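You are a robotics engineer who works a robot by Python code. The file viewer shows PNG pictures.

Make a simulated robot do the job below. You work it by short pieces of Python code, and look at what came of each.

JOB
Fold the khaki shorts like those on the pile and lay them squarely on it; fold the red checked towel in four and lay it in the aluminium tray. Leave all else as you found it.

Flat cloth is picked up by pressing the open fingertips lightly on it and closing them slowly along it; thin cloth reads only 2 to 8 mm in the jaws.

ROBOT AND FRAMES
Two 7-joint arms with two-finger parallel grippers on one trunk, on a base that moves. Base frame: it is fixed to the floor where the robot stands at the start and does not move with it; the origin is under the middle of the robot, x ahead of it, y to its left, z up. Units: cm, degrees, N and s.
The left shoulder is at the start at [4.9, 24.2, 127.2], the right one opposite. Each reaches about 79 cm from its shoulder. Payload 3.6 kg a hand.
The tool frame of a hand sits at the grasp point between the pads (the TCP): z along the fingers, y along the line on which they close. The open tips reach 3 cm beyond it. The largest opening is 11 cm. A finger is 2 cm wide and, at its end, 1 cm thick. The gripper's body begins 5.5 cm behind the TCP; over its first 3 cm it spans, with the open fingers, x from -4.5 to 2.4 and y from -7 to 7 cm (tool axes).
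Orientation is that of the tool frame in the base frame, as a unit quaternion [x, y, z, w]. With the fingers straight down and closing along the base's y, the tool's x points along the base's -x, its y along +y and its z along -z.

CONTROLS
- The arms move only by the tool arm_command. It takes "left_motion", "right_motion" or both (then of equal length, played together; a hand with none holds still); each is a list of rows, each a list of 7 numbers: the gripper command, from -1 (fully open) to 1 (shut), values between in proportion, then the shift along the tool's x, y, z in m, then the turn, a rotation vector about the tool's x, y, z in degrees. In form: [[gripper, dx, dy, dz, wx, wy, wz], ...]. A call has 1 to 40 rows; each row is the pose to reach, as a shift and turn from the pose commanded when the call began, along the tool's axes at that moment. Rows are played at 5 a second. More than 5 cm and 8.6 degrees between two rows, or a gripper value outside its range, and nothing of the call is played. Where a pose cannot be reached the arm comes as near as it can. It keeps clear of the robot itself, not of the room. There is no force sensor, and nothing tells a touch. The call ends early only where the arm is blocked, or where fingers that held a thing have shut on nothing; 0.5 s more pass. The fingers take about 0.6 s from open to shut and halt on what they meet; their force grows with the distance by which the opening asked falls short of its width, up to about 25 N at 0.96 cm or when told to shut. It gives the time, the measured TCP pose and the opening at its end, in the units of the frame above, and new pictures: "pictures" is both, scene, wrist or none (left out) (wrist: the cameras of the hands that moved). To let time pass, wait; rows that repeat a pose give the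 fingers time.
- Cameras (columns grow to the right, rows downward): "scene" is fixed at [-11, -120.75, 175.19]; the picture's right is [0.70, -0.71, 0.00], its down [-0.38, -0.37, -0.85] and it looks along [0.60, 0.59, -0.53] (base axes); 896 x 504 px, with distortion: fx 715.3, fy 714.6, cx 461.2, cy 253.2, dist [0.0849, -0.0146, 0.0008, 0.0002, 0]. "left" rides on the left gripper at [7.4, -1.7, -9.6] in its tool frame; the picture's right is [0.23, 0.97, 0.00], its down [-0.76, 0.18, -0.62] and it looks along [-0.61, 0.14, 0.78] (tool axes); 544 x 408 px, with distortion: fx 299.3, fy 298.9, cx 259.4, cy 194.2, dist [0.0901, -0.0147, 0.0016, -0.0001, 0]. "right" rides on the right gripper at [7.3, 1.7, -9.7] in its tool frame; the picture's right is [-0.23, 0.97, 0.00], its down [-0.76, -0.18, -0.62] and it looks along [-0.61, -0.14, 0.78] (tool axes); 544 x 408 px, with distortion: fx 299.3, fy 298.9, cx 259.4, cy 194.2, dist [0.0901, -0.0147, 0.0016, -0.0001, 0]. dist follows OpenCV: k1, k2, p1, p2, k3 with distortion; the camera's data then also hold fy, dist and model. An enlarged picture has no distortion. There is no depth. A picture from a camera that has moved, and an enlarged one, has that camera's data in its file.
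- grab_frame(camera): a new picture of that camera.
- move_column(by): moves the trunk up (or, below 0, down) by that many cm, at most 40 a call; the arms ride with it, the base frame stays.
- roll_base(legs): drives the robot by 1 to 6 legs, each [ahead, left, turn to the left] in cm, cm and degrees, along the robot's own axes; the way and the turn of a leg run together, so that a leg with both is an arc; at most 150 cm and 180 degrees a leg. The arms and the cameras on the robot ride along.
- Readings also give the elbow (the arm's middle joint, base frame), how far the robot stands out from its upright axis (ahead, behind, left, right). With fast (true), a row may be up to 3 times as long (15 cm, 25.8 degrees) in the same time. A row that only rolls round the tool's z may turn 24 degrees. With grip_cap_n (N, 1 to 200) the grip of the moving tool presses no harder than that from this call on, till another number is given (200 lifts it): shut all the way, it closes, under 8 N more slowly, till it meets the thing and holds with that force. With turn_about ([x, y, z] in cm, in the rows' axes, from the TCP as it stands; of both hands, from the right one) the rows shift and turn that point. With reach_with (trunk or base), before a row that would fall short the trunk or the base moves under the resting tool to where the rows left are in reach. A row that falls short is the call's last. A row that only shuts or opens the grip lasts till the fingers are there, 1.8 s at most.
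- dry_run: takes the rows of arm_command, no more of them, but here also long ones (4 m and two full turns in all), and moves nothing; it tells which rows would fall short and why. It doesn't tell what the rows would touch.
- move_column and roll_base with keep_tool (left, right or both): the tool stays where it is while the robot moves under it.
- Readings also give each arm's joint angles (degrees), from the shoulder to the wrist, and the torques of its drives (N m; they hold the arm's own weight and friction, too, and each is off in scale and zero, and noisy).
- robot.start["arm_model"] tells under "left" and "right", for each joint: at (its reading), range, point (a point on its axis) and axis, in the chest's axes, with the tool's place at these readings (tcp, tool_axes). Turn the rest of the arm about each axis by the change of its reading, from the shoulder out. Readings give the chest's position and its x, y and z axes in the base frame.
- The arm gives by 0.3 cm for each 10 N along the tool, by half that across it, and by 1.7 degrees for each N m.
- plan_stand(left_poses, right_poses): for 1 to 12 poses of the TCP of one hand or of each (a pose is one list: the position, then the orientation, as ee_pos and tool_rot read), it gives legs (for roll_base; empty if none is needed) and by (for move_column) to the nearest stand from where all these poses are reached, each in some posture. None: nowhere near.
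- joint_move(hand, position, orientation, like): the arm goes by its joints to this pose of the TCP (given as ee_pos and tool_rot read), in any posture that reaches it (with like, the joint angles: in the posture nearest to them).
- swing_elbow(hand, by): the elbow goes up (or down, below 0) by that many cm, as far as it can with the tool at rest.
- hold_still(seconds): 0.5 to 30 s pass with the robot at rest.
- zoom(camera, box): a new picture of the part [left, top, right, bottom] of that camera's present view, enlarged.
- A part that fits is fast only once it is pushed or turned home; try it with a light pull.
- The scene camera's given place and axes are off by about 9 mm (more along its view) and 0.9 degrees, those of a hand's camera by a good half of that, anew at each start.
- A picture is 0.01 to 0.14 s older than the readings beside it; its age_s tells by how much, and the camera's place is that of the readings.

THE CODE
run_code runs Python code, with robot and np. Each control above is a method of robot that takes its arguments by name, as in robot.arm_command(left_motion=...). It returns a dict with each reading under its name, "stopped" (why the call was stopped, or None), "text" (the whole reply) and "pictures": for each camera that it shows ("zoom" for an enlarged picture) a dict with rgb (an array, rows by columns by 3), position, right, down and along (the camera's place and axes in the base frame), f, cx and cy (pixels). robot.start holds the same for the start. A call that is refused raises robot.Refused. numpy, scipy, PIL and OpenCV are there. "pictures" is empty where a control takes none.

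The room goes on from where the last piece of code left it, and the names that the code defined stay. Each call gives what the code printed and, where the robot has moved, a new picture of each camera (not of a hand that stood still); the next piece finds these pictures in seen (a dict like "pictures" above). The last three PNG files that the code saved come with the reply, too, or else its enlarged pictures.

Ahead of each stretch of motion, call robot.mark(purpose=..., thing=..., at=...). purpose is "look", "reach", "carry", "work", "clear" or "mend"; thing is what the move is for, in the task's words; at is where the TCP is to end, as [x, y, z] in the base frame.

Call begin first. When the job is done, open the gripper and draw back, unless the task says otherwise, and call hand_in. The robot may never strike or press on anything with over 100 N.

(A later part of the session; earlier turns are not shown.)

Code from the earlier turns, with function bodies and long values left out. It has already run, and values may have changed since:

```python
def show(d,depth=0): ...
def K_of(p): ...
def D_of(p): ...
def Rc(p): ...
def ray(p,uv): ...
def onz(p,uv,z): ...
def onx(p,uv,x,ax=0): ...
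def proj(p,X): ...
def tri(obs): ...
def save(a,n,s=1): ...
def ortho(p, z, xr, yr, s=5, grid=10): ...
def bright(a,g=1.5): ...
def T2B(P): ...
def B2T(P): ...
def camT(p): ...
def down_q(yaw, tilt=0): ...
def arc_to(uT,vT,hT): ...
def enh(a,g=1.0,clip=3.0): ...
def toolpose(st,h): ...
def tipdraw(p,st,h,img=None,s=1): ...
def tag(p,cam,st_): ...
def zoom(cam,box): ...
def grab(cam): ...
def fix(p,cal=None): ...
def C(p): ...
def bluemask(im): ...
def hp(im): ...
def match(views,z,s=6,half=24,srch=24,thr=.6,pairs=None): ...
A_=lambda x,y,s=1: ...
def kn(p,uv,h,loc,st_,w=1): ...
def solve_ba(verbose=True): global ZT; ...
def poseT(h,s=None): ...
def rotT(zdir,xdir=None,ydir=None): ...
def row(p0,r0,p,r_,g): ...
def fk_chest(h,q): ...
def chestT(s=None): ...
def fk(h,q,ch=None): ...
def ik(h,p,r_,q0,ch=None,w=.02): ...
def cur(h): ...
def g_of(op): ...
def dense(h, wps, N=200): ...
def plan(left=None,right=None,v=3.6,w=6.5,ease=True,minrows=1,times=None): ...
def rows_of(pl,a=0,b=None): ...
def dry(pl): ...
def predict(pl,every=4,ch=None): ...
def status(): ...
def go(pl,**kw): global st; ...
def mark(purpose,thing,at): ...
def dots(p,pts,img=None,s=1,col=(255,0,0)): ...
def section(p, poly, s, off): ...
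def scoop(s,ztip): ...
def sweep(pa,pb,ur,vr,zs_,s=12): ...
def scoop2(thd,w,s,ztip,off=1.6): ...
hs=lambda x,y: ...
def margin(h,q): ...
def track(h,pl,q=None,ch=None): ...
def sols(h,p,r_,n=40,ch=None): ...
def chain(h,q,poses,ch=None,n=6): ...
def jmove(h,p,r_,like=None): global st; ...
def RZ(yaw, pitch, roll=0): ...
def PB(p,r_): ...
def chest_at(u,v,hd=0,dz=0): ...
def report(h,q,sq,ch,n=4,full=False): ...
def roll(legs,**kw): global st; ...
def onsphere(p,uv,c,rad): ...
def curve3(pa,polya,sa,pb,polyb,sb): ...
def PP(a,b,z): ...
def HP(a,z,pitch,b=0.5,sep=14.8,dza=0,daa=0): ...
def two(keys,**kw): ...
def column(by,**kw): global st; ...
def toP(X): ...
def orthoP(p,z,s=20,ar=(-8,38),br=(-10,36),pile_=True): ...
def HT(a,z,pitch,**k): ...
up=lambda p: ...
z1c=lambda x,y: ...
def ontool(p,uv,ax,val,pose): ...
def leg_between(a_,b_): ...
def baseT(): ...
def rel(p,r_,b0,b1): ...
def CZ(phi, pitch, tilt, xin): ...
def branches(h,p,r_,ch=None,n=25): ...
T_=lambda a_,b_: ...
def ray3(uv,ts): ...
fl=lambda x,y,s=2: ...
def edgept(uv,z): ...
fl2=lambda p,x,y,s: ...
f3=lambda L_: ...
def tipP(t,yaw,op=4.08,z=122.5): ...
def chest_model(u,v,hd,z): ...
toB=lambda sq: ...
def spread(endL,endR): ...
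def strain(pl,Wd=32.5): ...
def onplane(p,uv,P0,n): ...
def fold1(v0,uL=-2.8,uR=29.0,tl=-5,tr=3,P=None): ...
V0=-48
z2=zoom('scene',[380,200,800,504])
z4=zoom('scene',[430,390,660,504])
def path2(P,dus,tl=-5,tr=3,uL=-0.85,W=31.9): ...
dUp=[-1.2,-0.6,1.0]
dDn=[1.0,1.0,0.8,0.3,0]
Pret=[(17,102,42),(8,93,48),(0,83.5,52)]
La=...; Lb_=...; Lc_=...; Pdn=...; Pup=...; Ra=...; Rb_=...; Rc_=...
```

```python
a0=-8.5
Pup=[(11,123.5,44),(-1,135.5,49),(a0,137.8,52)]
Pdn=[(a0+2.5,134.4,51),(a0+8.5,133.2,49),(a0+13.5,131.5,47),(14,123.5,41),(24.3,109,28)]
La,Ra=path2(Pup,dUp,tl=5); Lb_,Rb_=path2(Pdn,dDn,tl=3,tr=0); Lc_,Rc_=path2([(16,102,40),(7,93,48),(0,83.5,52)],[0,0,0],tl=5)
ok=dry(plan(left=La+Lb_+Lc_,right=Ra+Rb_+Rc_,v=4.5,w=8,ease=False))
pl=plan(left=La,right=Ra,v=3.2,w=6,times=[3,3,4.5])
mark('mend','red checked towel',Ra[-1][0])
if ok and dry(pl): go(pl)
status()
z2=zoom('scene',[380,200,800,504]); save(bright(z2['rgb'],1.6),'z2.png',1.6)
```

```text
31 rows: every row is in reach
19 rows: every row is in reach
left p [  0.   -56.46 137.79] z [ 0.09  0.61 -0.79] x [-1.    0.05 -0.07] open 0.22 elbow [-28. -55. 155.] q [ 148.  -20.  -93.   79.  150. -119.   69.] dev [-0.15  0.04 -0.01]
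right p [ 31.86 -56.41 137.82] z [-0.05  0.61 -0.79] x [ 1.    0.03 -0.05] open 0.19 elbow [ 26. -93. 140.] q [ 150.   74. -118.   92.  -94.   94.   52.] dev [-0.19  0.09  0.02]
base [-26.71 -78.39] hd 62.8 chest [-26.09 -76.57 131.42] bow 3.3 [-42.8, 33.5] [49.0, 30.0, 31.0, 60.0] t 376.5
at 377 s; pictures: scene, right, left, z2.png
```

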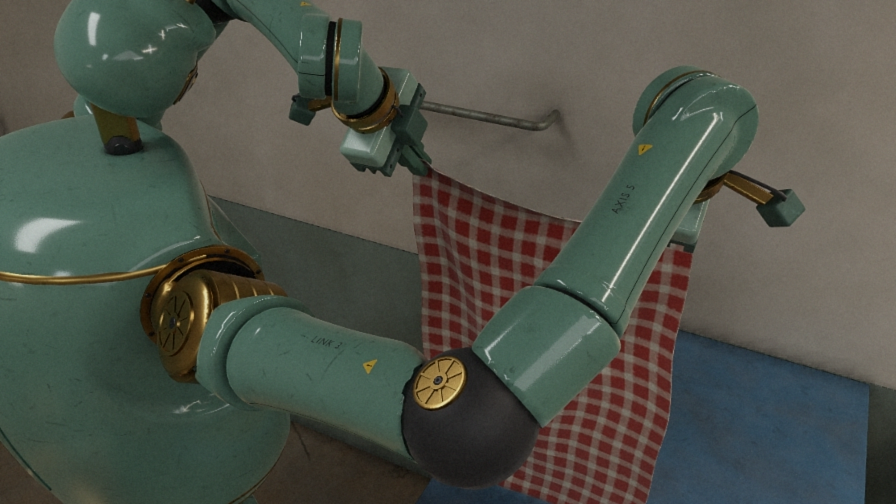

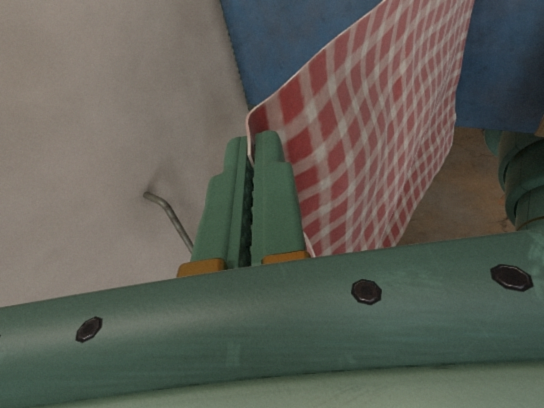

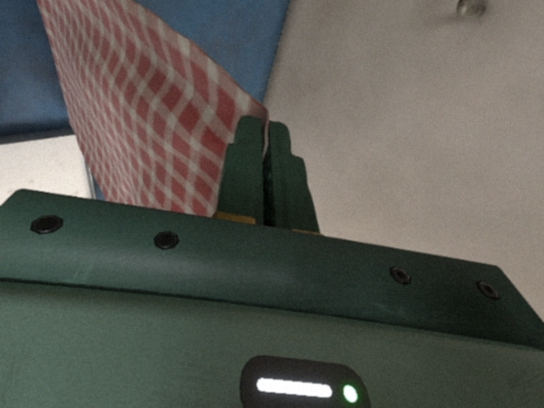

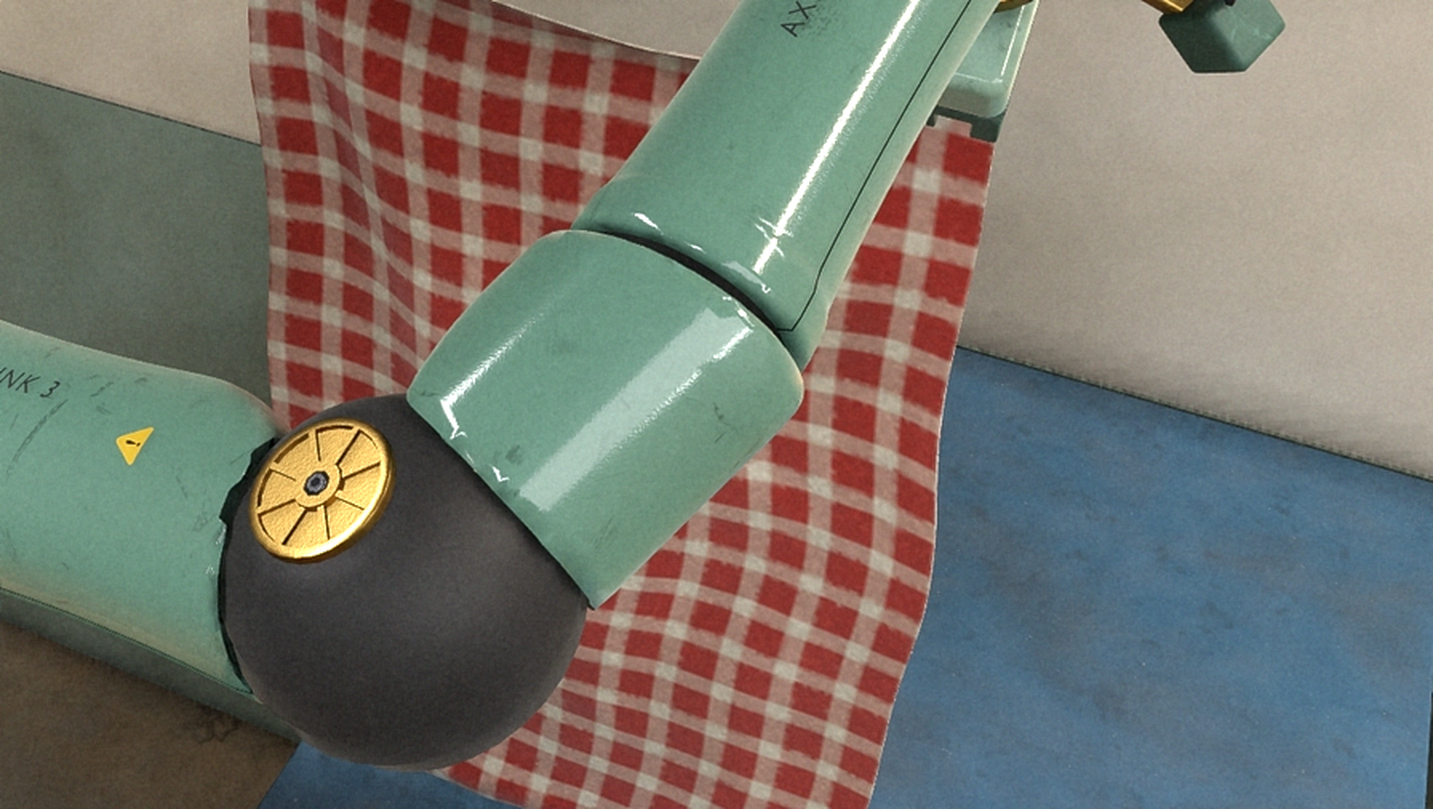

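```python
Rx=zoom('right',[420,100,500,180]); save(bright(Rx['rgb'],1.8),'b.png',1.3); Rx0=Rx
mark('work','red checked towel',Rb_[-1][0])
pl=plan(left=Lb_,right=Rb_,v=2.8,w=5.5,times=[2.5,2.5,2,4,4])
if dry(pl): go(pl)
status()
z2=zoom('scene',[380,200,800,504]); save(bright(z2['rgb'],1.6),'z2.png',1.6)
save(bright(ortho(C(z2),80.3,(-12,42),(-62,-12),16,5),1.7),'o.png')
```

```text
20 rows: every row is in reach
left p [ -0.95 -23.62 109.08] z [ 0.05  0.88 -0.47] x [-1.    0.04 -0.03] open 0.22 elbow [-27. -39. 132.] q [  97.   -6. -123.   71.   73.  -98.   60.] dev [-0.1   0.08  0.08]
right p [ 30.77 -23.54 109.05] z [ 0.    0.88 -0.47] x [ 1. -0. -0.] open 0.19 elbow [ 20. -66. 124.] q [ 78.  28. -84.  38. -64.  27.  37.] dev [-0.28  0.16  0.05]
base [-26.71 -78.39] hd 62.8 chest [-26.11 -76.55 131.58] bow 3.3 [-42.8, 33.5] [78.0, 30.0, 30.0, 43.0] t 383.3
at 384 s; pictures: scene, right, left, b.png, z2.png, o.png
```

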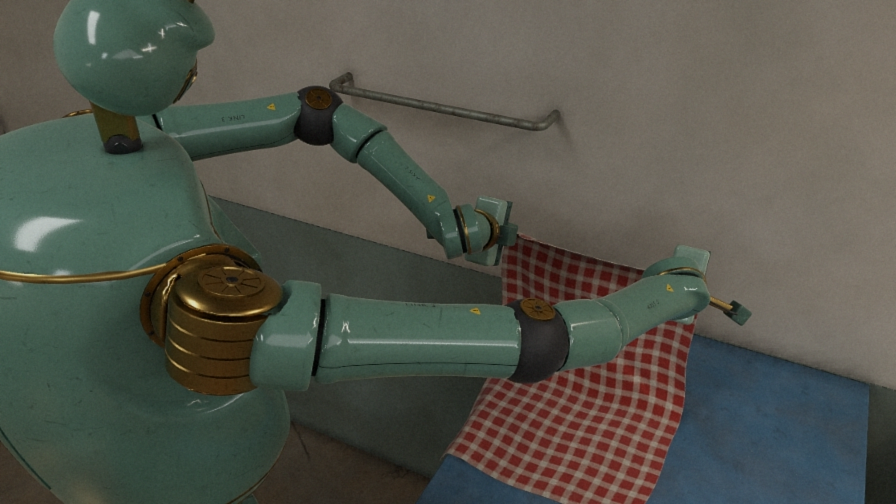

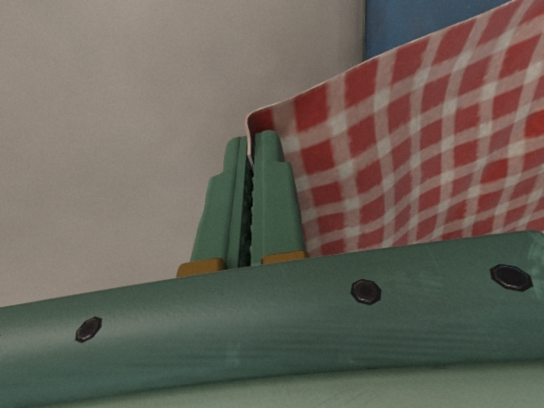

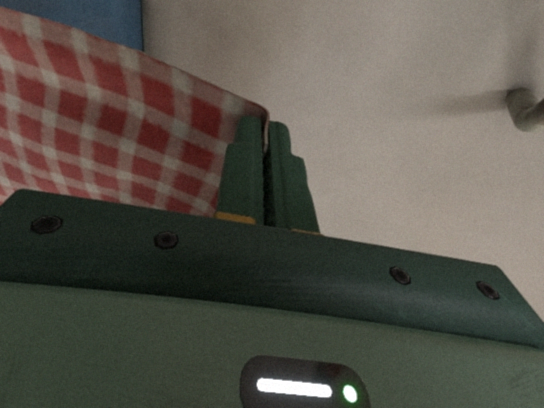

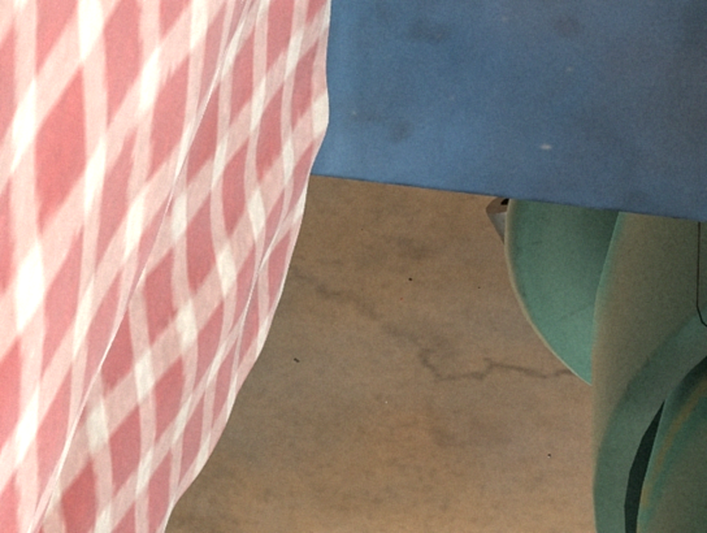

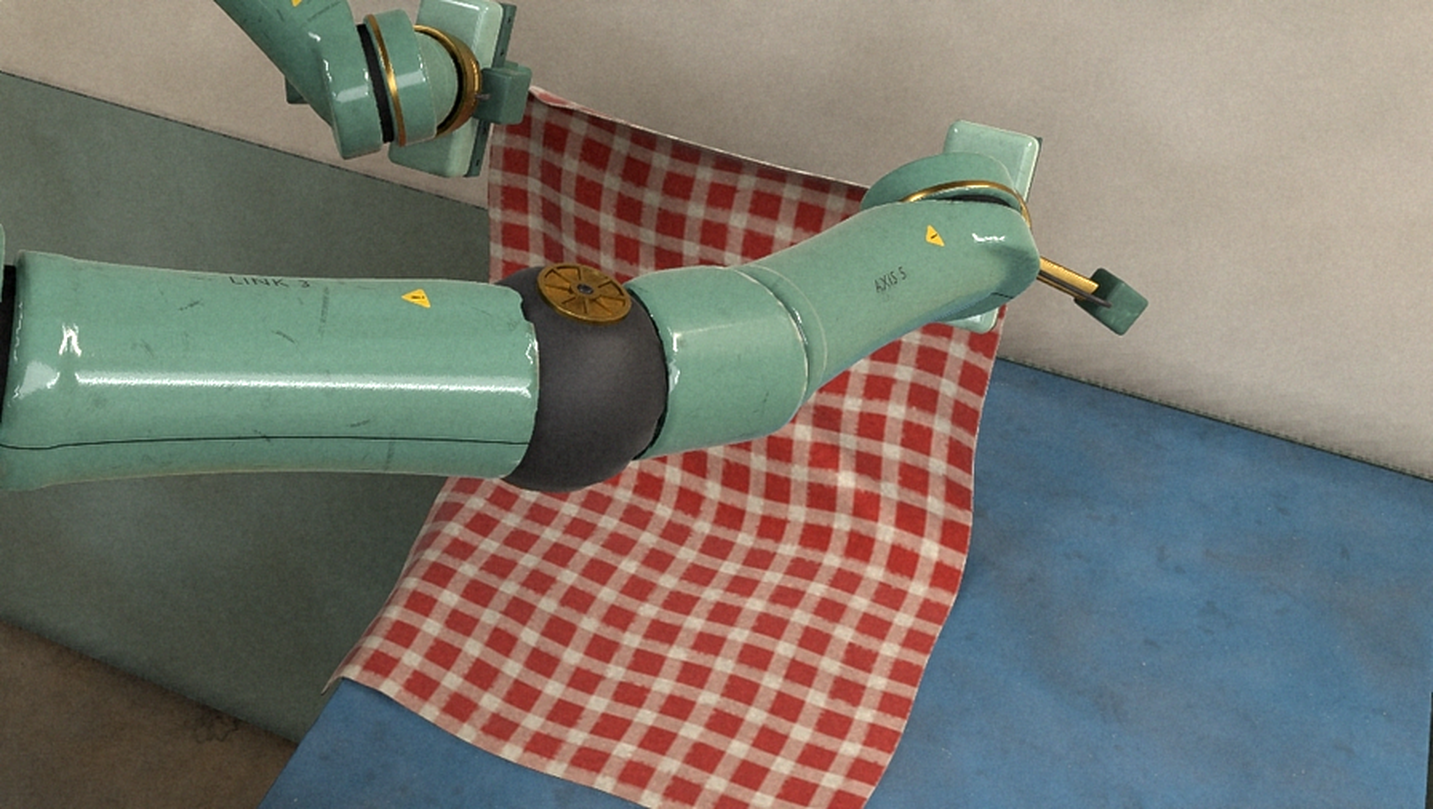

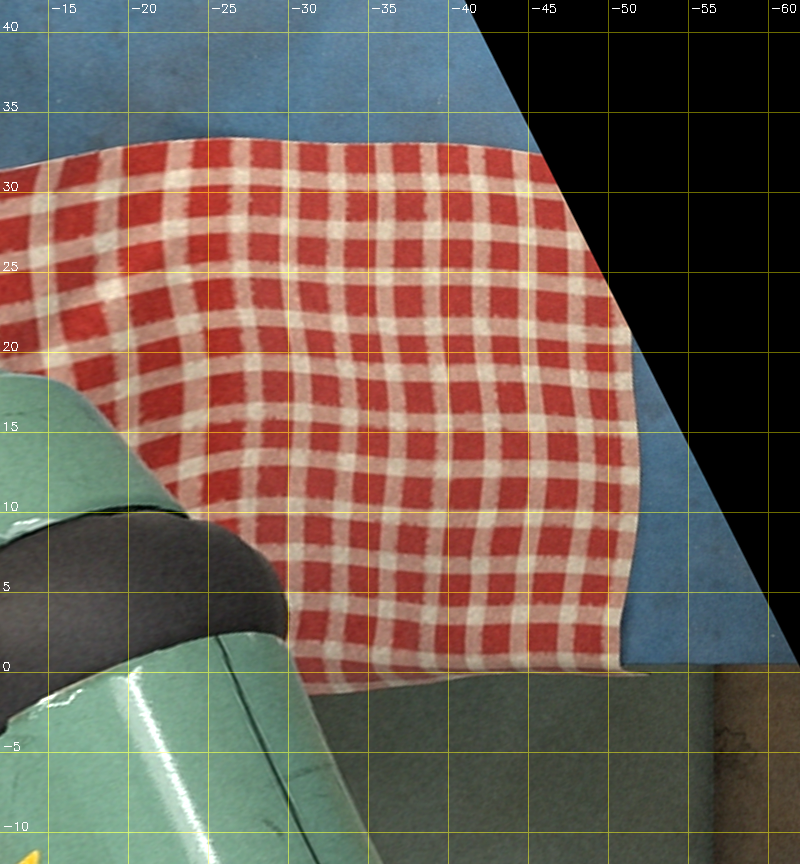

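```python
Pr=[(23,104.8,31),(16,100.5,38),(8,95,44),(2,89,48),(-0.8,85.4,50)]
Lc_,Rc_=path2(Pr,[0]*5,tl=7,tr=2,uL=-0.95,W=32.2)
Rc_=[(p+[0,-.5*i/4,0],r_,g) for i,(p,r_,g) in enumerate(Rc_)]
mark('work','red checked towel',Rc_[-1][0])
pl=plan(left=Lc_,right=Rc_,v=2.4,w=5)
Lf,Rf_=path2([(-1.5,83.6,50)],[0],tl=7,tr=2,uL=-0.95,W=32.2)
ok=dry(plan(left=Lc_+Lf,right=Rc_+Rf_,v=3.4,w=6))
if ok and dry(pl): go(pl)
status()
z2=zoom('scene',[380,280,760,504]); save(bright(z2['rgb'],1.6),'z2.png',1.6)
```

```text
14 rows: every row is in reach
17 rows: every row is in reach
left p [ -0.95 -48.75  85.43] z [ 0.12  0.64 -0.76] x [-0.99  0.08 -0.09] open 0.22 elbow [-26. -49. 113.] q [  56.  -17. -115.   65.   56. -103.   73.] dev [0.   0.05 0.03]
right p [ 31.05 -49.23  85.51] z [-0.04  0.65 -0.76] x [ 1.    0.02 -0.03] open 0.19 elbow [ 25. -83. 119.] q [ 55.  55. -92.  67. -65.  17.  40.] dev [-0.2   0.07  0.11]
base [-26.71 -78.39] hd 62.8 chest [-26.09 -76.59 131.48] bow 3.3 [-42.8, 33.5] [55.0, 30.0, 31.0, 54.0] t 387.7
at 388 s; pictures: scene, right, left, z2.png
```

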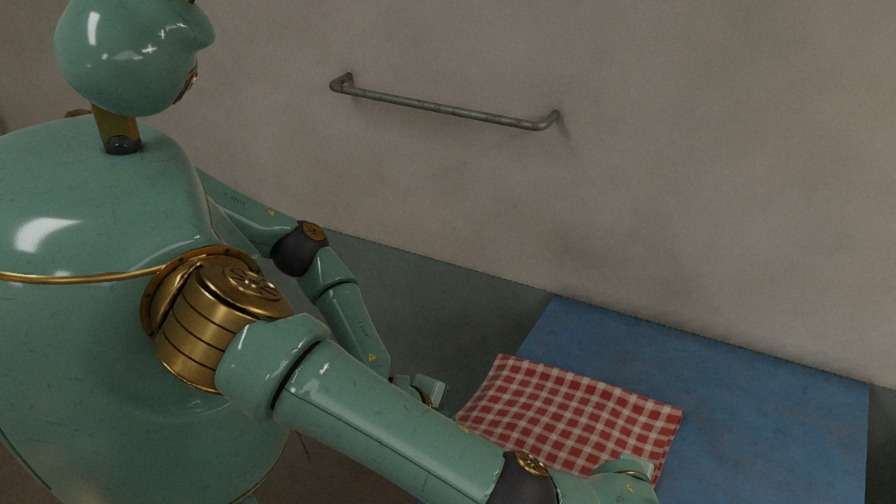

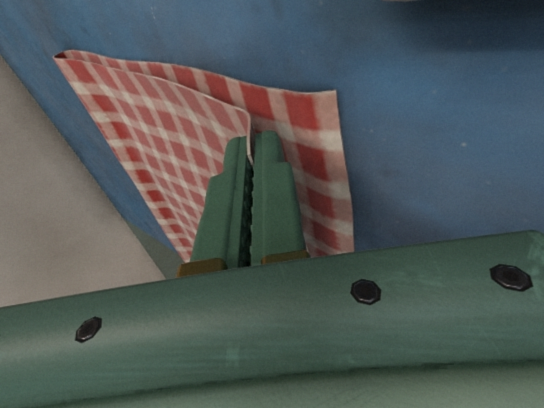

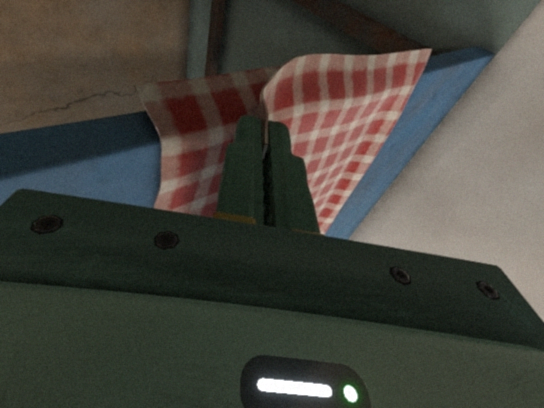

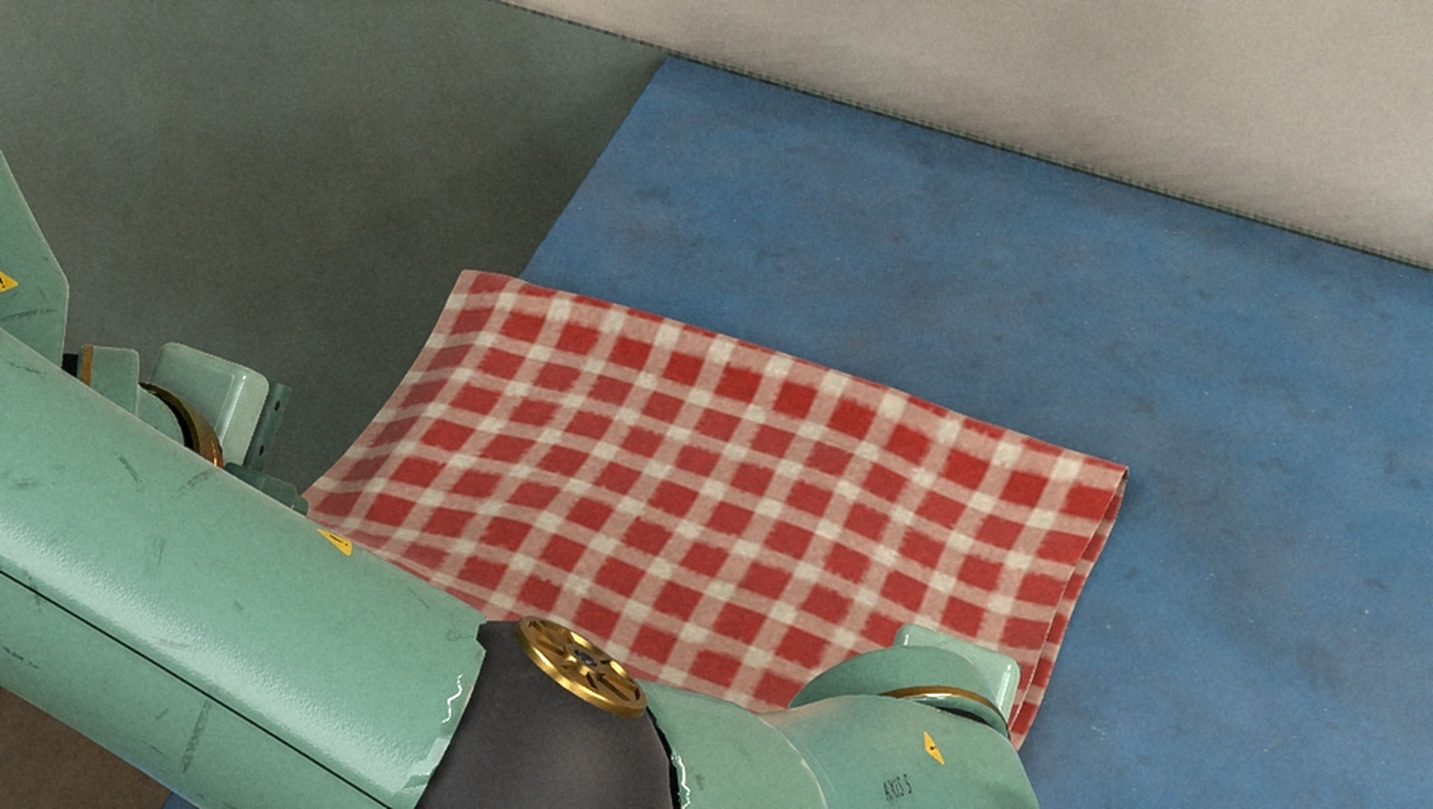

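```python
Rc9=grab('right'); Lc9=grab('left')
zr_=zoom('right',[200,60,380,200]); zl_=zoom('left',[120,40,320,190])
save(bright(zr_['rgb'],1.9),'zr.png',1.6); save(bright(zl_['rgb'],2.2),'zl.png',1.6)
save(np.hstack([bright(ortho(C(Rc9),80.3,(-8,40),(-58,-18),14,5),1.9),bright(ortho(C(z2),80.6,(-8,40),(-58,-18),14,5),1.7)]),'o.png',1.2)
print('R corner',onz(C(Rc9),[(335,90)],80.3),'mid',onz(C(Rc9),[(345,170),(353,240)],80.3))
print('L edge',onz(C(Lc9),[(160,145),(162,180),(155,205)],80.3))
```

```text
R corner [[ 32.95 -49.89  80.3 ]] mid [[ 28.81 -50.16  80.3 ]
 [ 23.53 -50.4   80.3 ]]
L edge [[  1.05 -50.57  80.3 ]
 [  3.57 -50.45  80.3 ]
 [  5.51 -50.87  80.3 ]]
at 388 s; pictures: zr.png, zl.png, o.png
```

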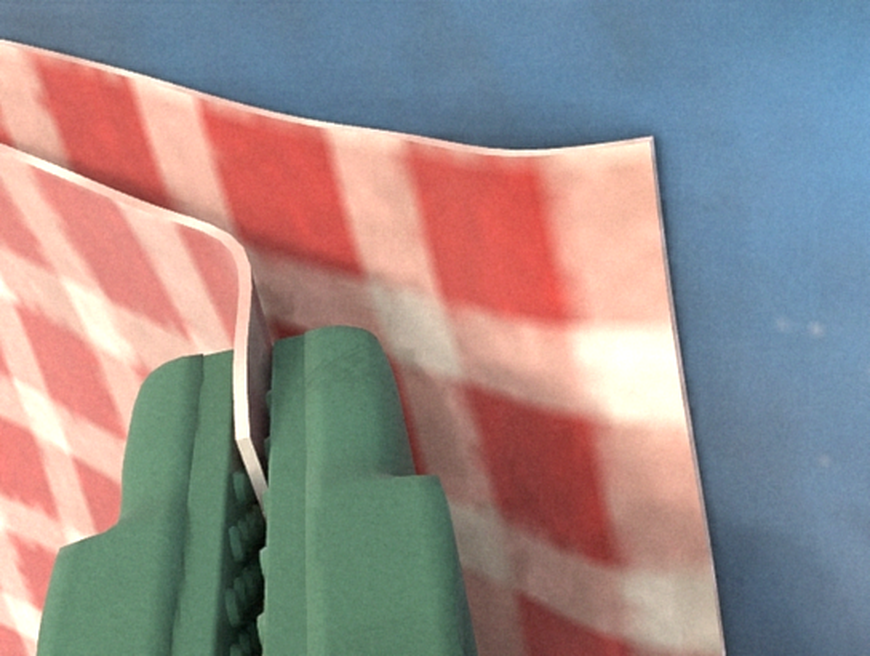

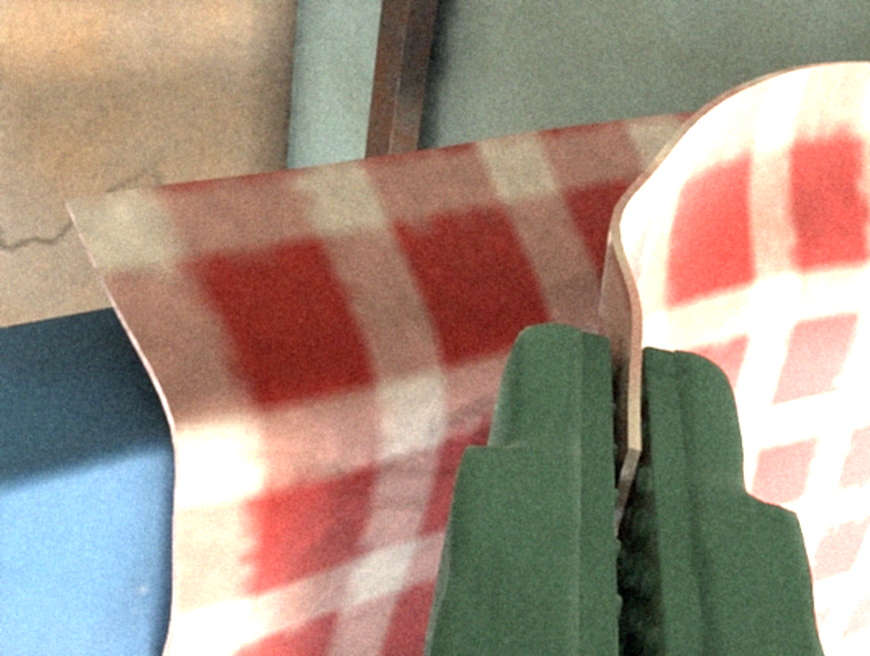

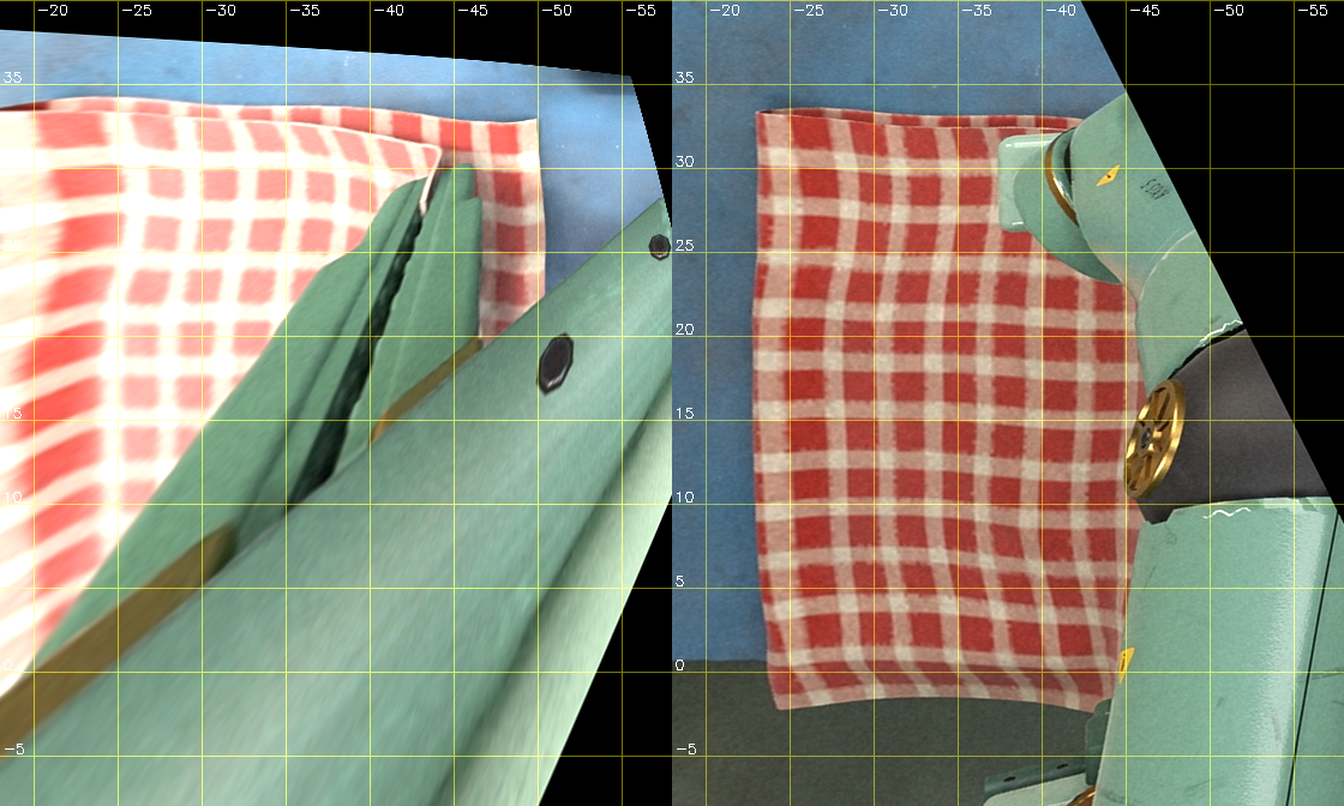

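```python
rl=CZ(90,50,7,-1); rr=CZ(90,50,-2,1)
pl0=np.array([-1.1,-49.8,83.6]); pr0=np.array([31.55,-49.6,83.6])
mark('work','red checked towel',pr0)
pl=plan(left=[(pl0,rl,1)],right=[(pr0,rr,1)],v=1.0,ease=False,minrows=2)
print(strain(pl,35.4))
upL=rl.apply([0,1,0]); upR=rr.apply([0,-1,0]); print(upL,upR)
Lo=[(pl0+upL*1.0,rl,g_of(2.4)),(pl0+upL*1.0-rl.apply([0,0,4.5])+[0,0,-.3],rl,g_of(2.6)),(pl0+[-1.0,-1.5,9],CZ(85,55,7,-1),g_of(4))]
Ro=[(pr0+upR*1.0,rr,g_of(2.4)),(pr0+upR*1.0-rr.apply([0,0,4.5])+[0,0,-.3],rr,g_of(2.6)),(pr0+[-1.0,-2.5,9.5],CZ(85,55,-2,1),g_of(4))]
ok=dry(plan(left=[(pl0,rl,1)]+Lo,right=[(pr0,rr,1)]+Ro,v=1.5))
if ok: go(pl)
status()
zr_=zoom('right',[200,60,380,200]); zl_=zoom('left',[120,40,320,190])
save(bright(zr_['rgb'],1.9),'zr.png',1.3); save(bright(zl_['rgb'],2.2),'zl.png',1.3)
```

```text
[-0.15  0.    0.15]
[-0.    0.77  0.64] [0.   0.77 0.64]
11 rows: every row is in reach
left p [ -1.1  -49.8   83.61] z [ 0.12  0.64 -0.76] x [-0.99  0.08 -0.1 ] open 0.22 elbow [-27. -51. 111.] q [  52.  -17. -113.   61.   51. -102.   71.] dev [ 0.   -0.    0.01]
right p [ 31.28 -49.57  83.66] z [-0.04  0.65 -0.76] x [ 1.    0.02 -0.03] open 0.19 elbow [ 24. -82. 117.] q [ 50.  52. -86.  63. -62.  19.  32.] dev [-0.27  0.03  0.06]
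base [-26.71 -78.39] hd 62.8 chest [-26.1  -76.58 131.5 ] bow 3.3 [-42.8, 33.5] [55.0, 30.0, 31.0, 54.0] t 388.9
at 389 s; pictures: scene, right, left, zr.png, zl.png
```

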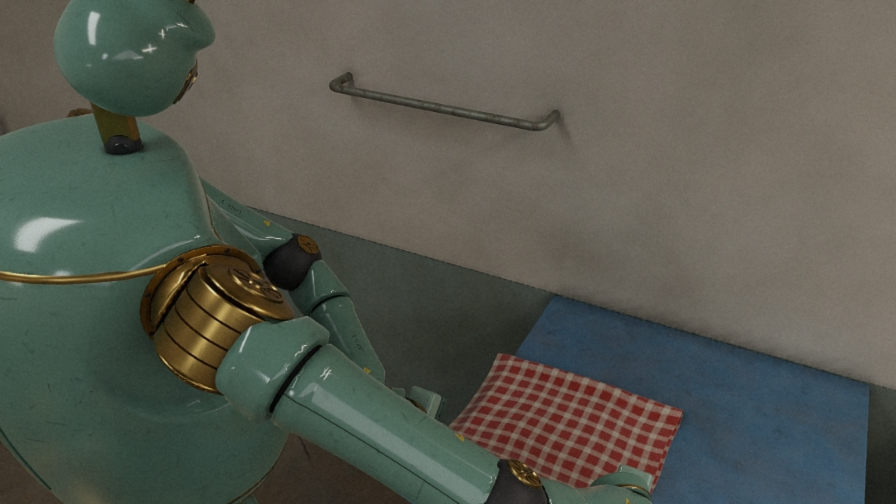

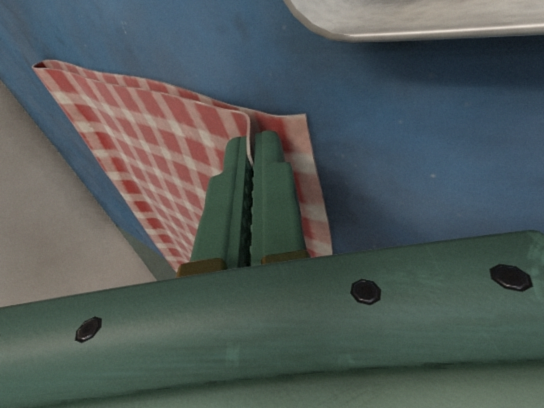

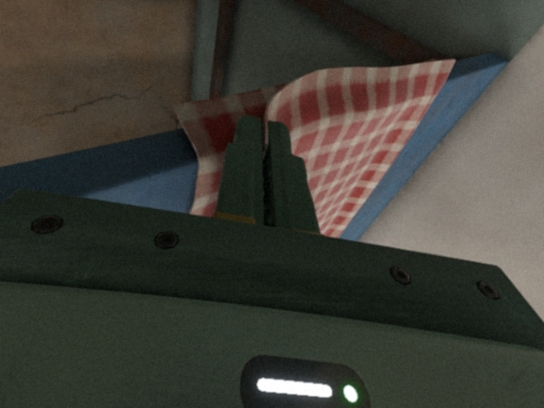

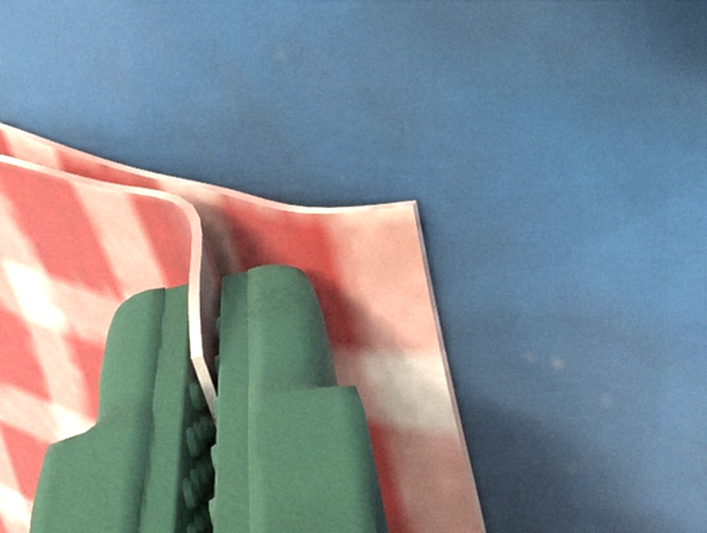

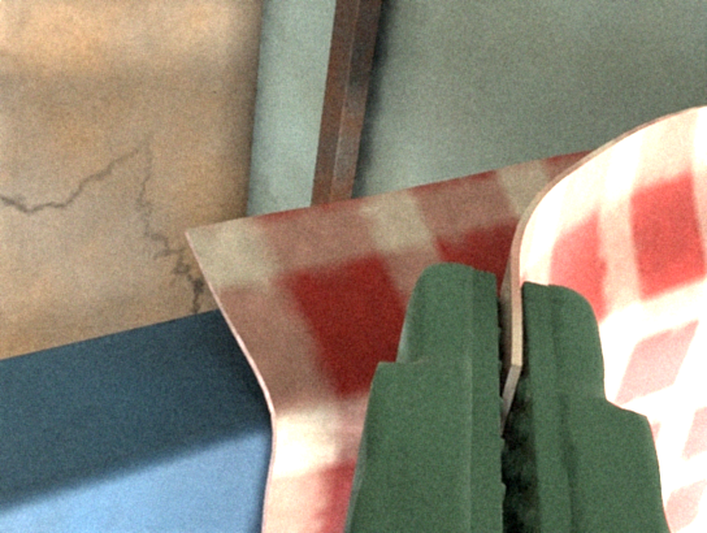

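```python
print('low corner',tri([(C(Lc9),(137,86)),(C(zl_),A_(185,231,1.3))]))
mark('clear','red checked towel',Ro[-1][0])
pl=plan(left=Lo,right=Ro,v=1.8,w=4,times=[2.5,3,3])
if dry(pl): go(pl)
status()
Rc9=grab('right'); Lc9=grab('left')
z2=zoom('scene',[400,320,720,504]); save(bright(z2['rgb'],1.6),'z2.png',1.5)
save(bright(Lc9['rgb'],2),'l.png',1.6); save(bright(Rc9['rgb'],1.8),'r.png',1.6)
```

```text
low corner (array([ -0.1 , -50.08,  76.84]), [0.009134472913732466, 0.009134472913734327])
11 rows: every row is in reach
left p [ -2.12 -51.29  92.6 ] z [ 0.17  0.56 -0.81] x [-0.98  0.15 -0.1 ] open 3.84 elbow [-29. -46. 113.] q [  58.   -9. -103.   87.   63. -120.   74.] dev [-0.02  0.01  0.  ]
right p [ 30.37 -52.01  93.15] z [ 0.01  0.58 -0.82] x [ 1.   -0.07 -0.03] open 4.13 elbow [ 27. -85. 127.] q [  83.   65. -121.   90. -104.   18.   94.] dev [-0.18  0.09  0.05]
base [-26.71 -78.39] hd 62.8 chest [-26.09 -76.58 131.54] bow 3.3 [-42.8, 33.5] [54.0, 30.0, 30.0, 58.0] t 392.0
at 392 s; pictures: scene, right, left, z2.png, l.png, r.png
```

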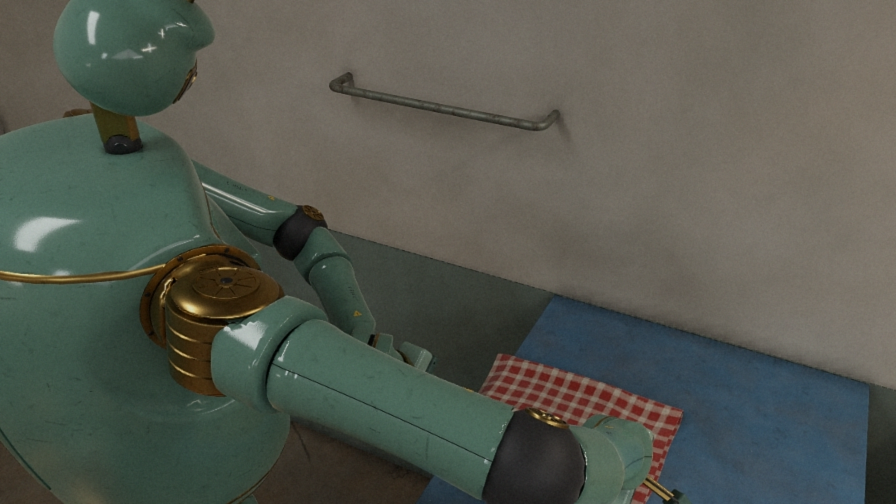

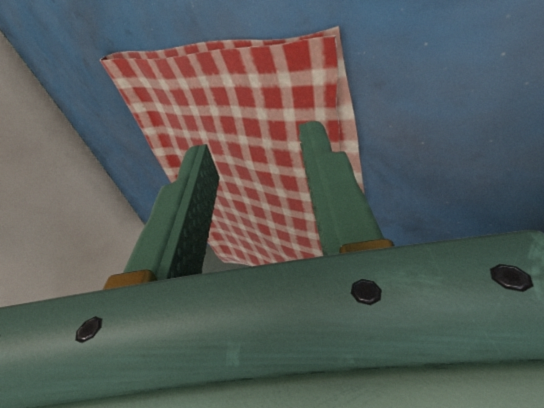

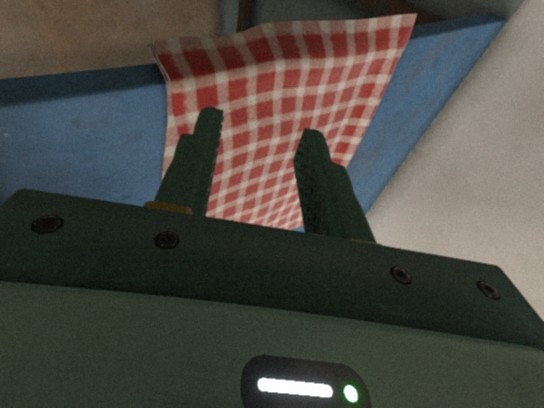

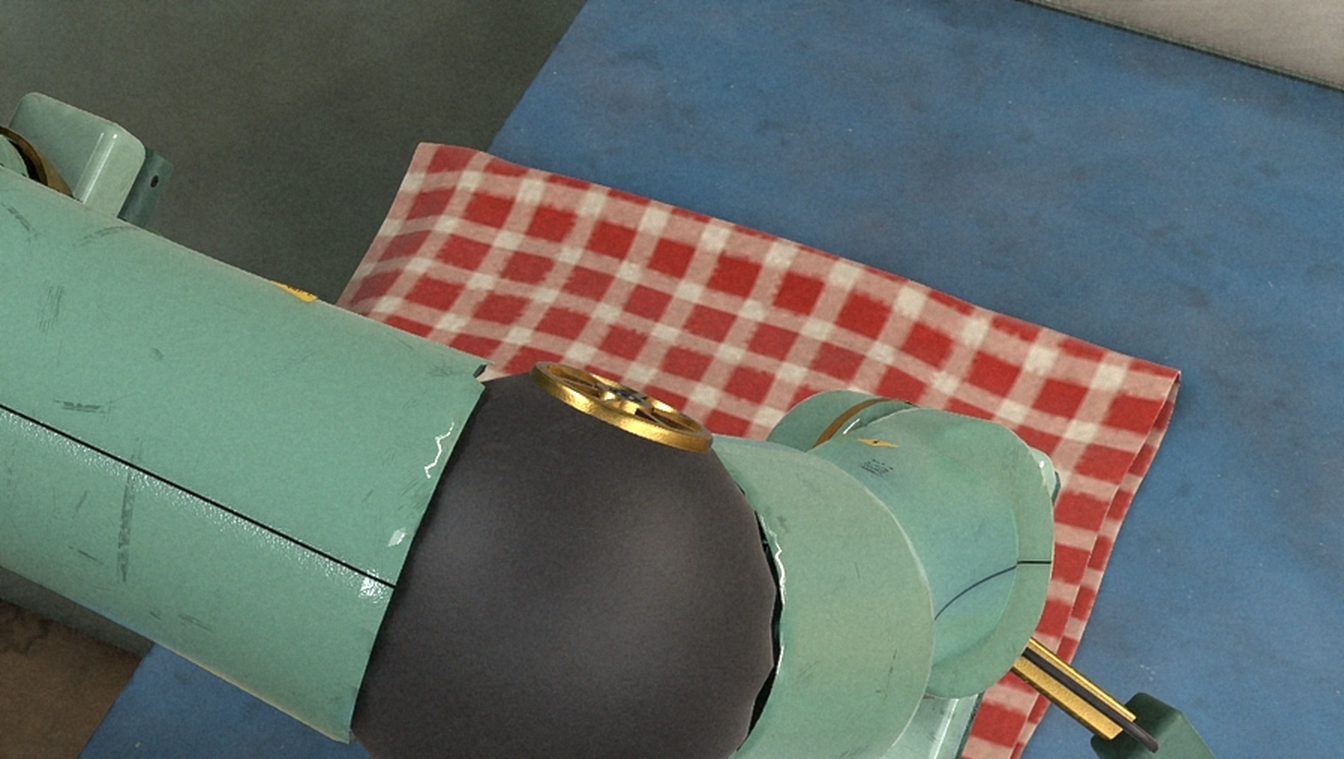

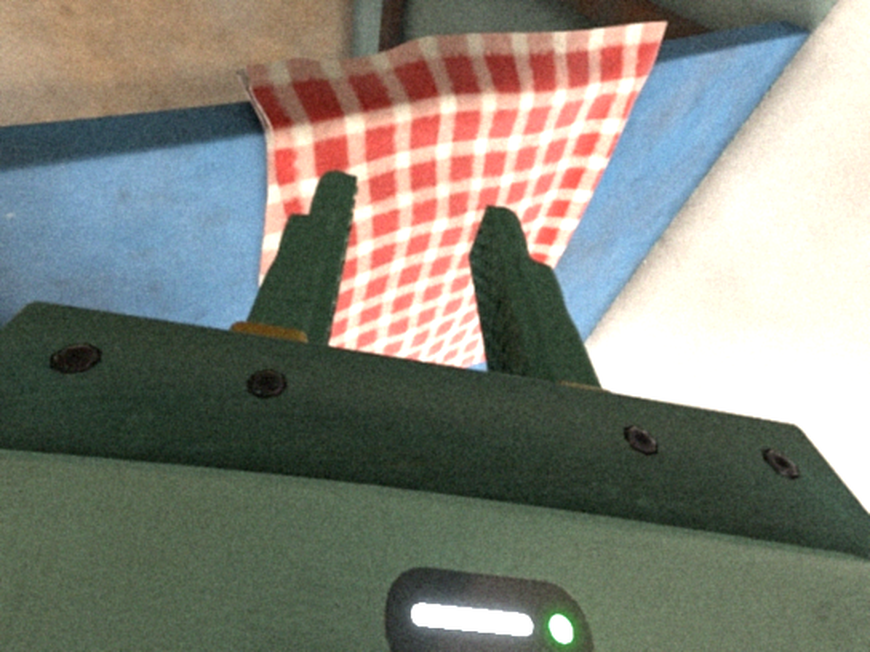

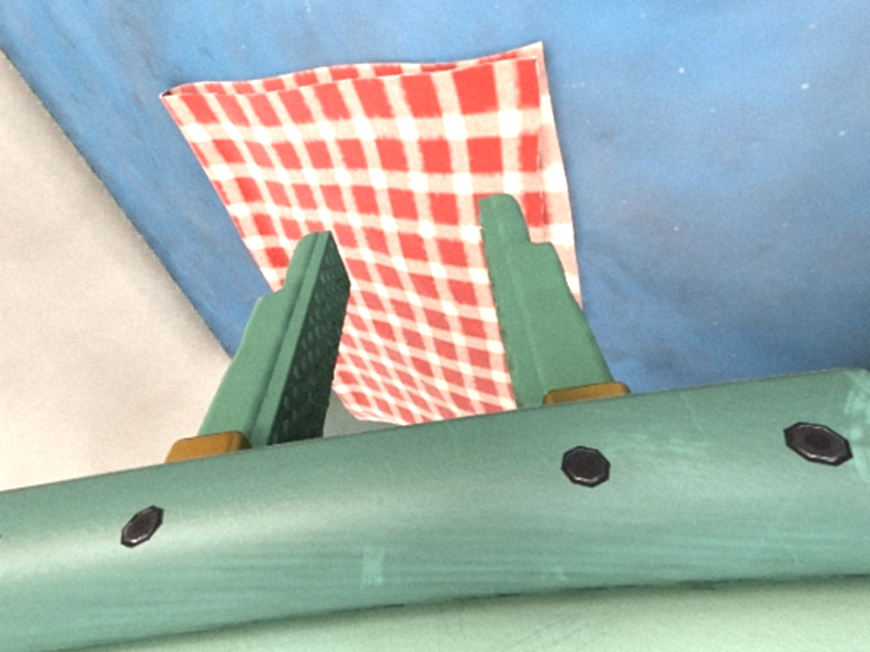

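```python
zl2=zoom('left',[120,10,260,115]); save(enh(bright(zl2['rgb'],2.4)),'zl.png',1.8)
zl3=zoom('left',[300,0,450,110]); save(enh(bright(zl3['rgb'],2.2)),'zl3.png',1.5)
print(C(Lc9)['position'],C(zl_)['position'])
```

```text
[-10.8  -57.42  99.31] [ -9.27 -57.21  89.69]
at 392 s; pictures: zl.png, zl3.png
```

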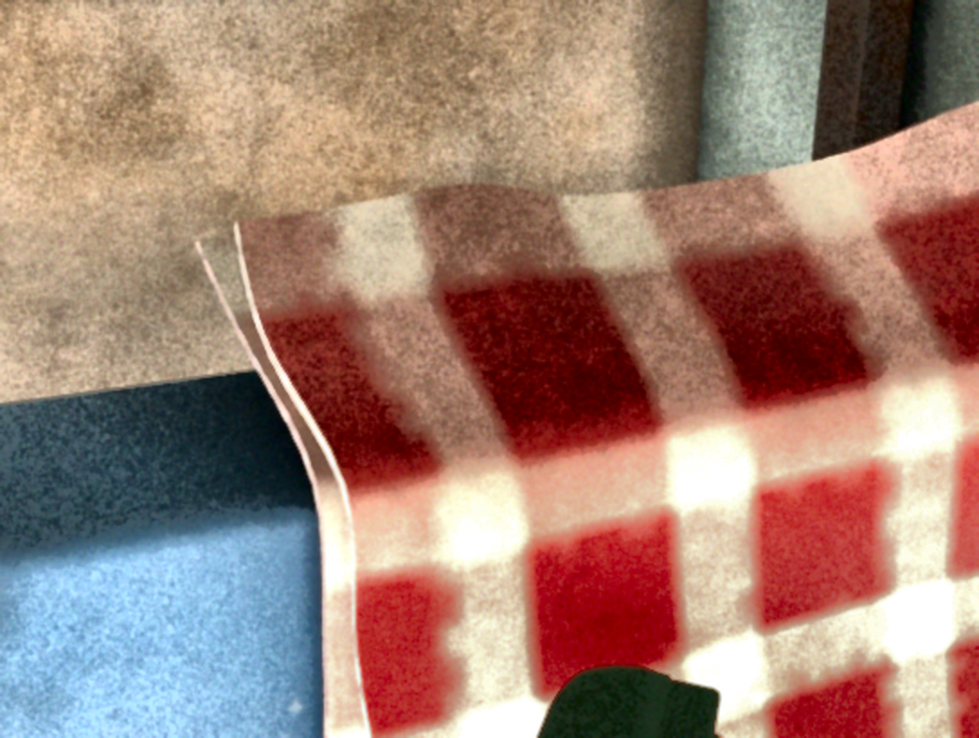

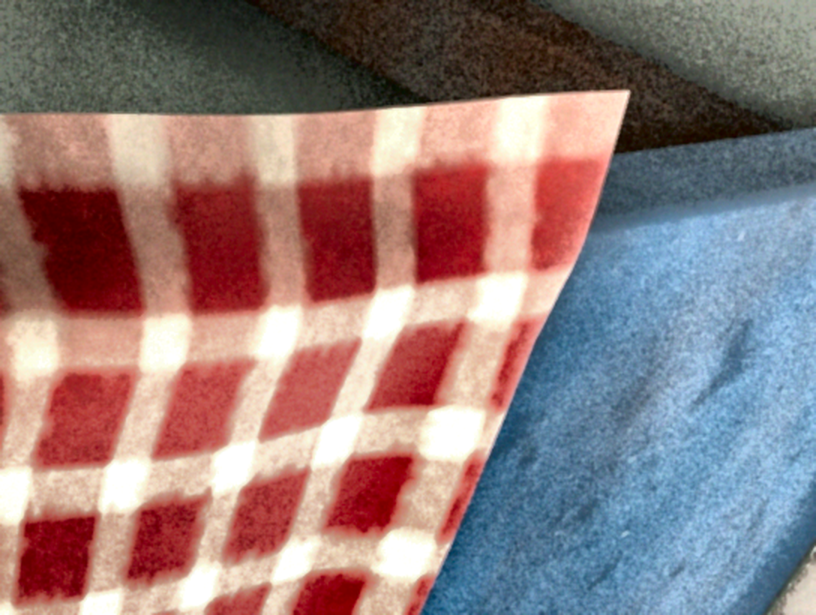

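```python
print('low corner',tri([(C(zl2),A_(197,240,1.8)),(C(zl_),A_(185,231,1.3))]))
print('fold corner',tri([(C(zl3),A_(629,90,1.5)),(C(z2),A_(420,143,1.5))]))
# table edge: top and bottom lines of the front face from two heights
def line_uz(obs):
    A=[];b=[]
    for p,uv in obs:
        c_=C(p); d=ray(c_,[uv])[0]; o=np.array(c_['position']); n=np.array([d[2],-d[0]]); n/=np.linalg.norm(n); A.append(n); b.append(n@o[[0,2]])
    return np.linalg.lstsq(np.array(A),np.array(b),rcond=None)[0]
print('top',line_uz([(zl2,A_(150,528,1.8)),(zl_,A_(130,470,1.3))]),'bottom',line_uz([(zl2,A_(150,385,1.8)),(zl_,A_(130,330,1.3))]))
print('top w scene',line_uz([(zl2,A_(150,528,1.8)),(z2,A_(110,712,1.5))]), onz(C(z2),[A_(110,712,1.5),A_(540,60,1.5)],80.1))
for x,y in [(238,222),(380,198),(470,183),(600,193),(720,178),(830,158),(975,103)]:
    print([onx(C(zl2),[A_(x,y,1.8)],u_)[0].round(1) for u_ in (-0.5,-1.2,-2)])
```

```text
low corner (array([ -0.37, -50.41,  77.33]), [0.08876936311467097, 0.08876936311466817])
fold corner (array([ -2.07, -24.74,  80.79]), [0.14548264757838733, 0.14548264757837326])
top [ 1.04 80.08] bottom [ 1.21 77.2 ]
top w scene [ 0.76 80.55] [[  0.57 -59.3   80.1 ]
 [  0.26 -15.54  80.1 ]]
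[array([ -0.5, -50.1,  77.5]), array([ -1.2, -50.6,  78.9]), array([ -2. , -51.1,  80.6])]
[array([ -0.5, -48.5,  77.2]), array([ -1.2, -49.1,  78.7]), array([ -2. , -49.8,  80.5])]
[array([ -0.5, -47.4,  77.1]), array([ -1.2, -48.1,  78.6]), array([ -2. , -48.9,  80.3])]
[array([ -0.5, -46.1,  77.6]), array([ -1.2, -46.9,  79.1]), array([ -2. , -47.8,  80.8])]
[array([ -0.5, -44.6,  77.5]), array([ -1.2, -45.5,  79. ]), array([ -2. , -46.5,  80.7])]
[array([ -0.5, -43. ,  77.3]), array([ -1.2, -44. ,  78.8]), array([ -2. , -45.1,  80.5])]
[array([ -0.5, -40.3,  76.2]), array([ -1.2, -41.4,  77.8]), array([ -2. , -42.8,  79.6])]
at 392 s; pictures: none, as the robot has not moved
```

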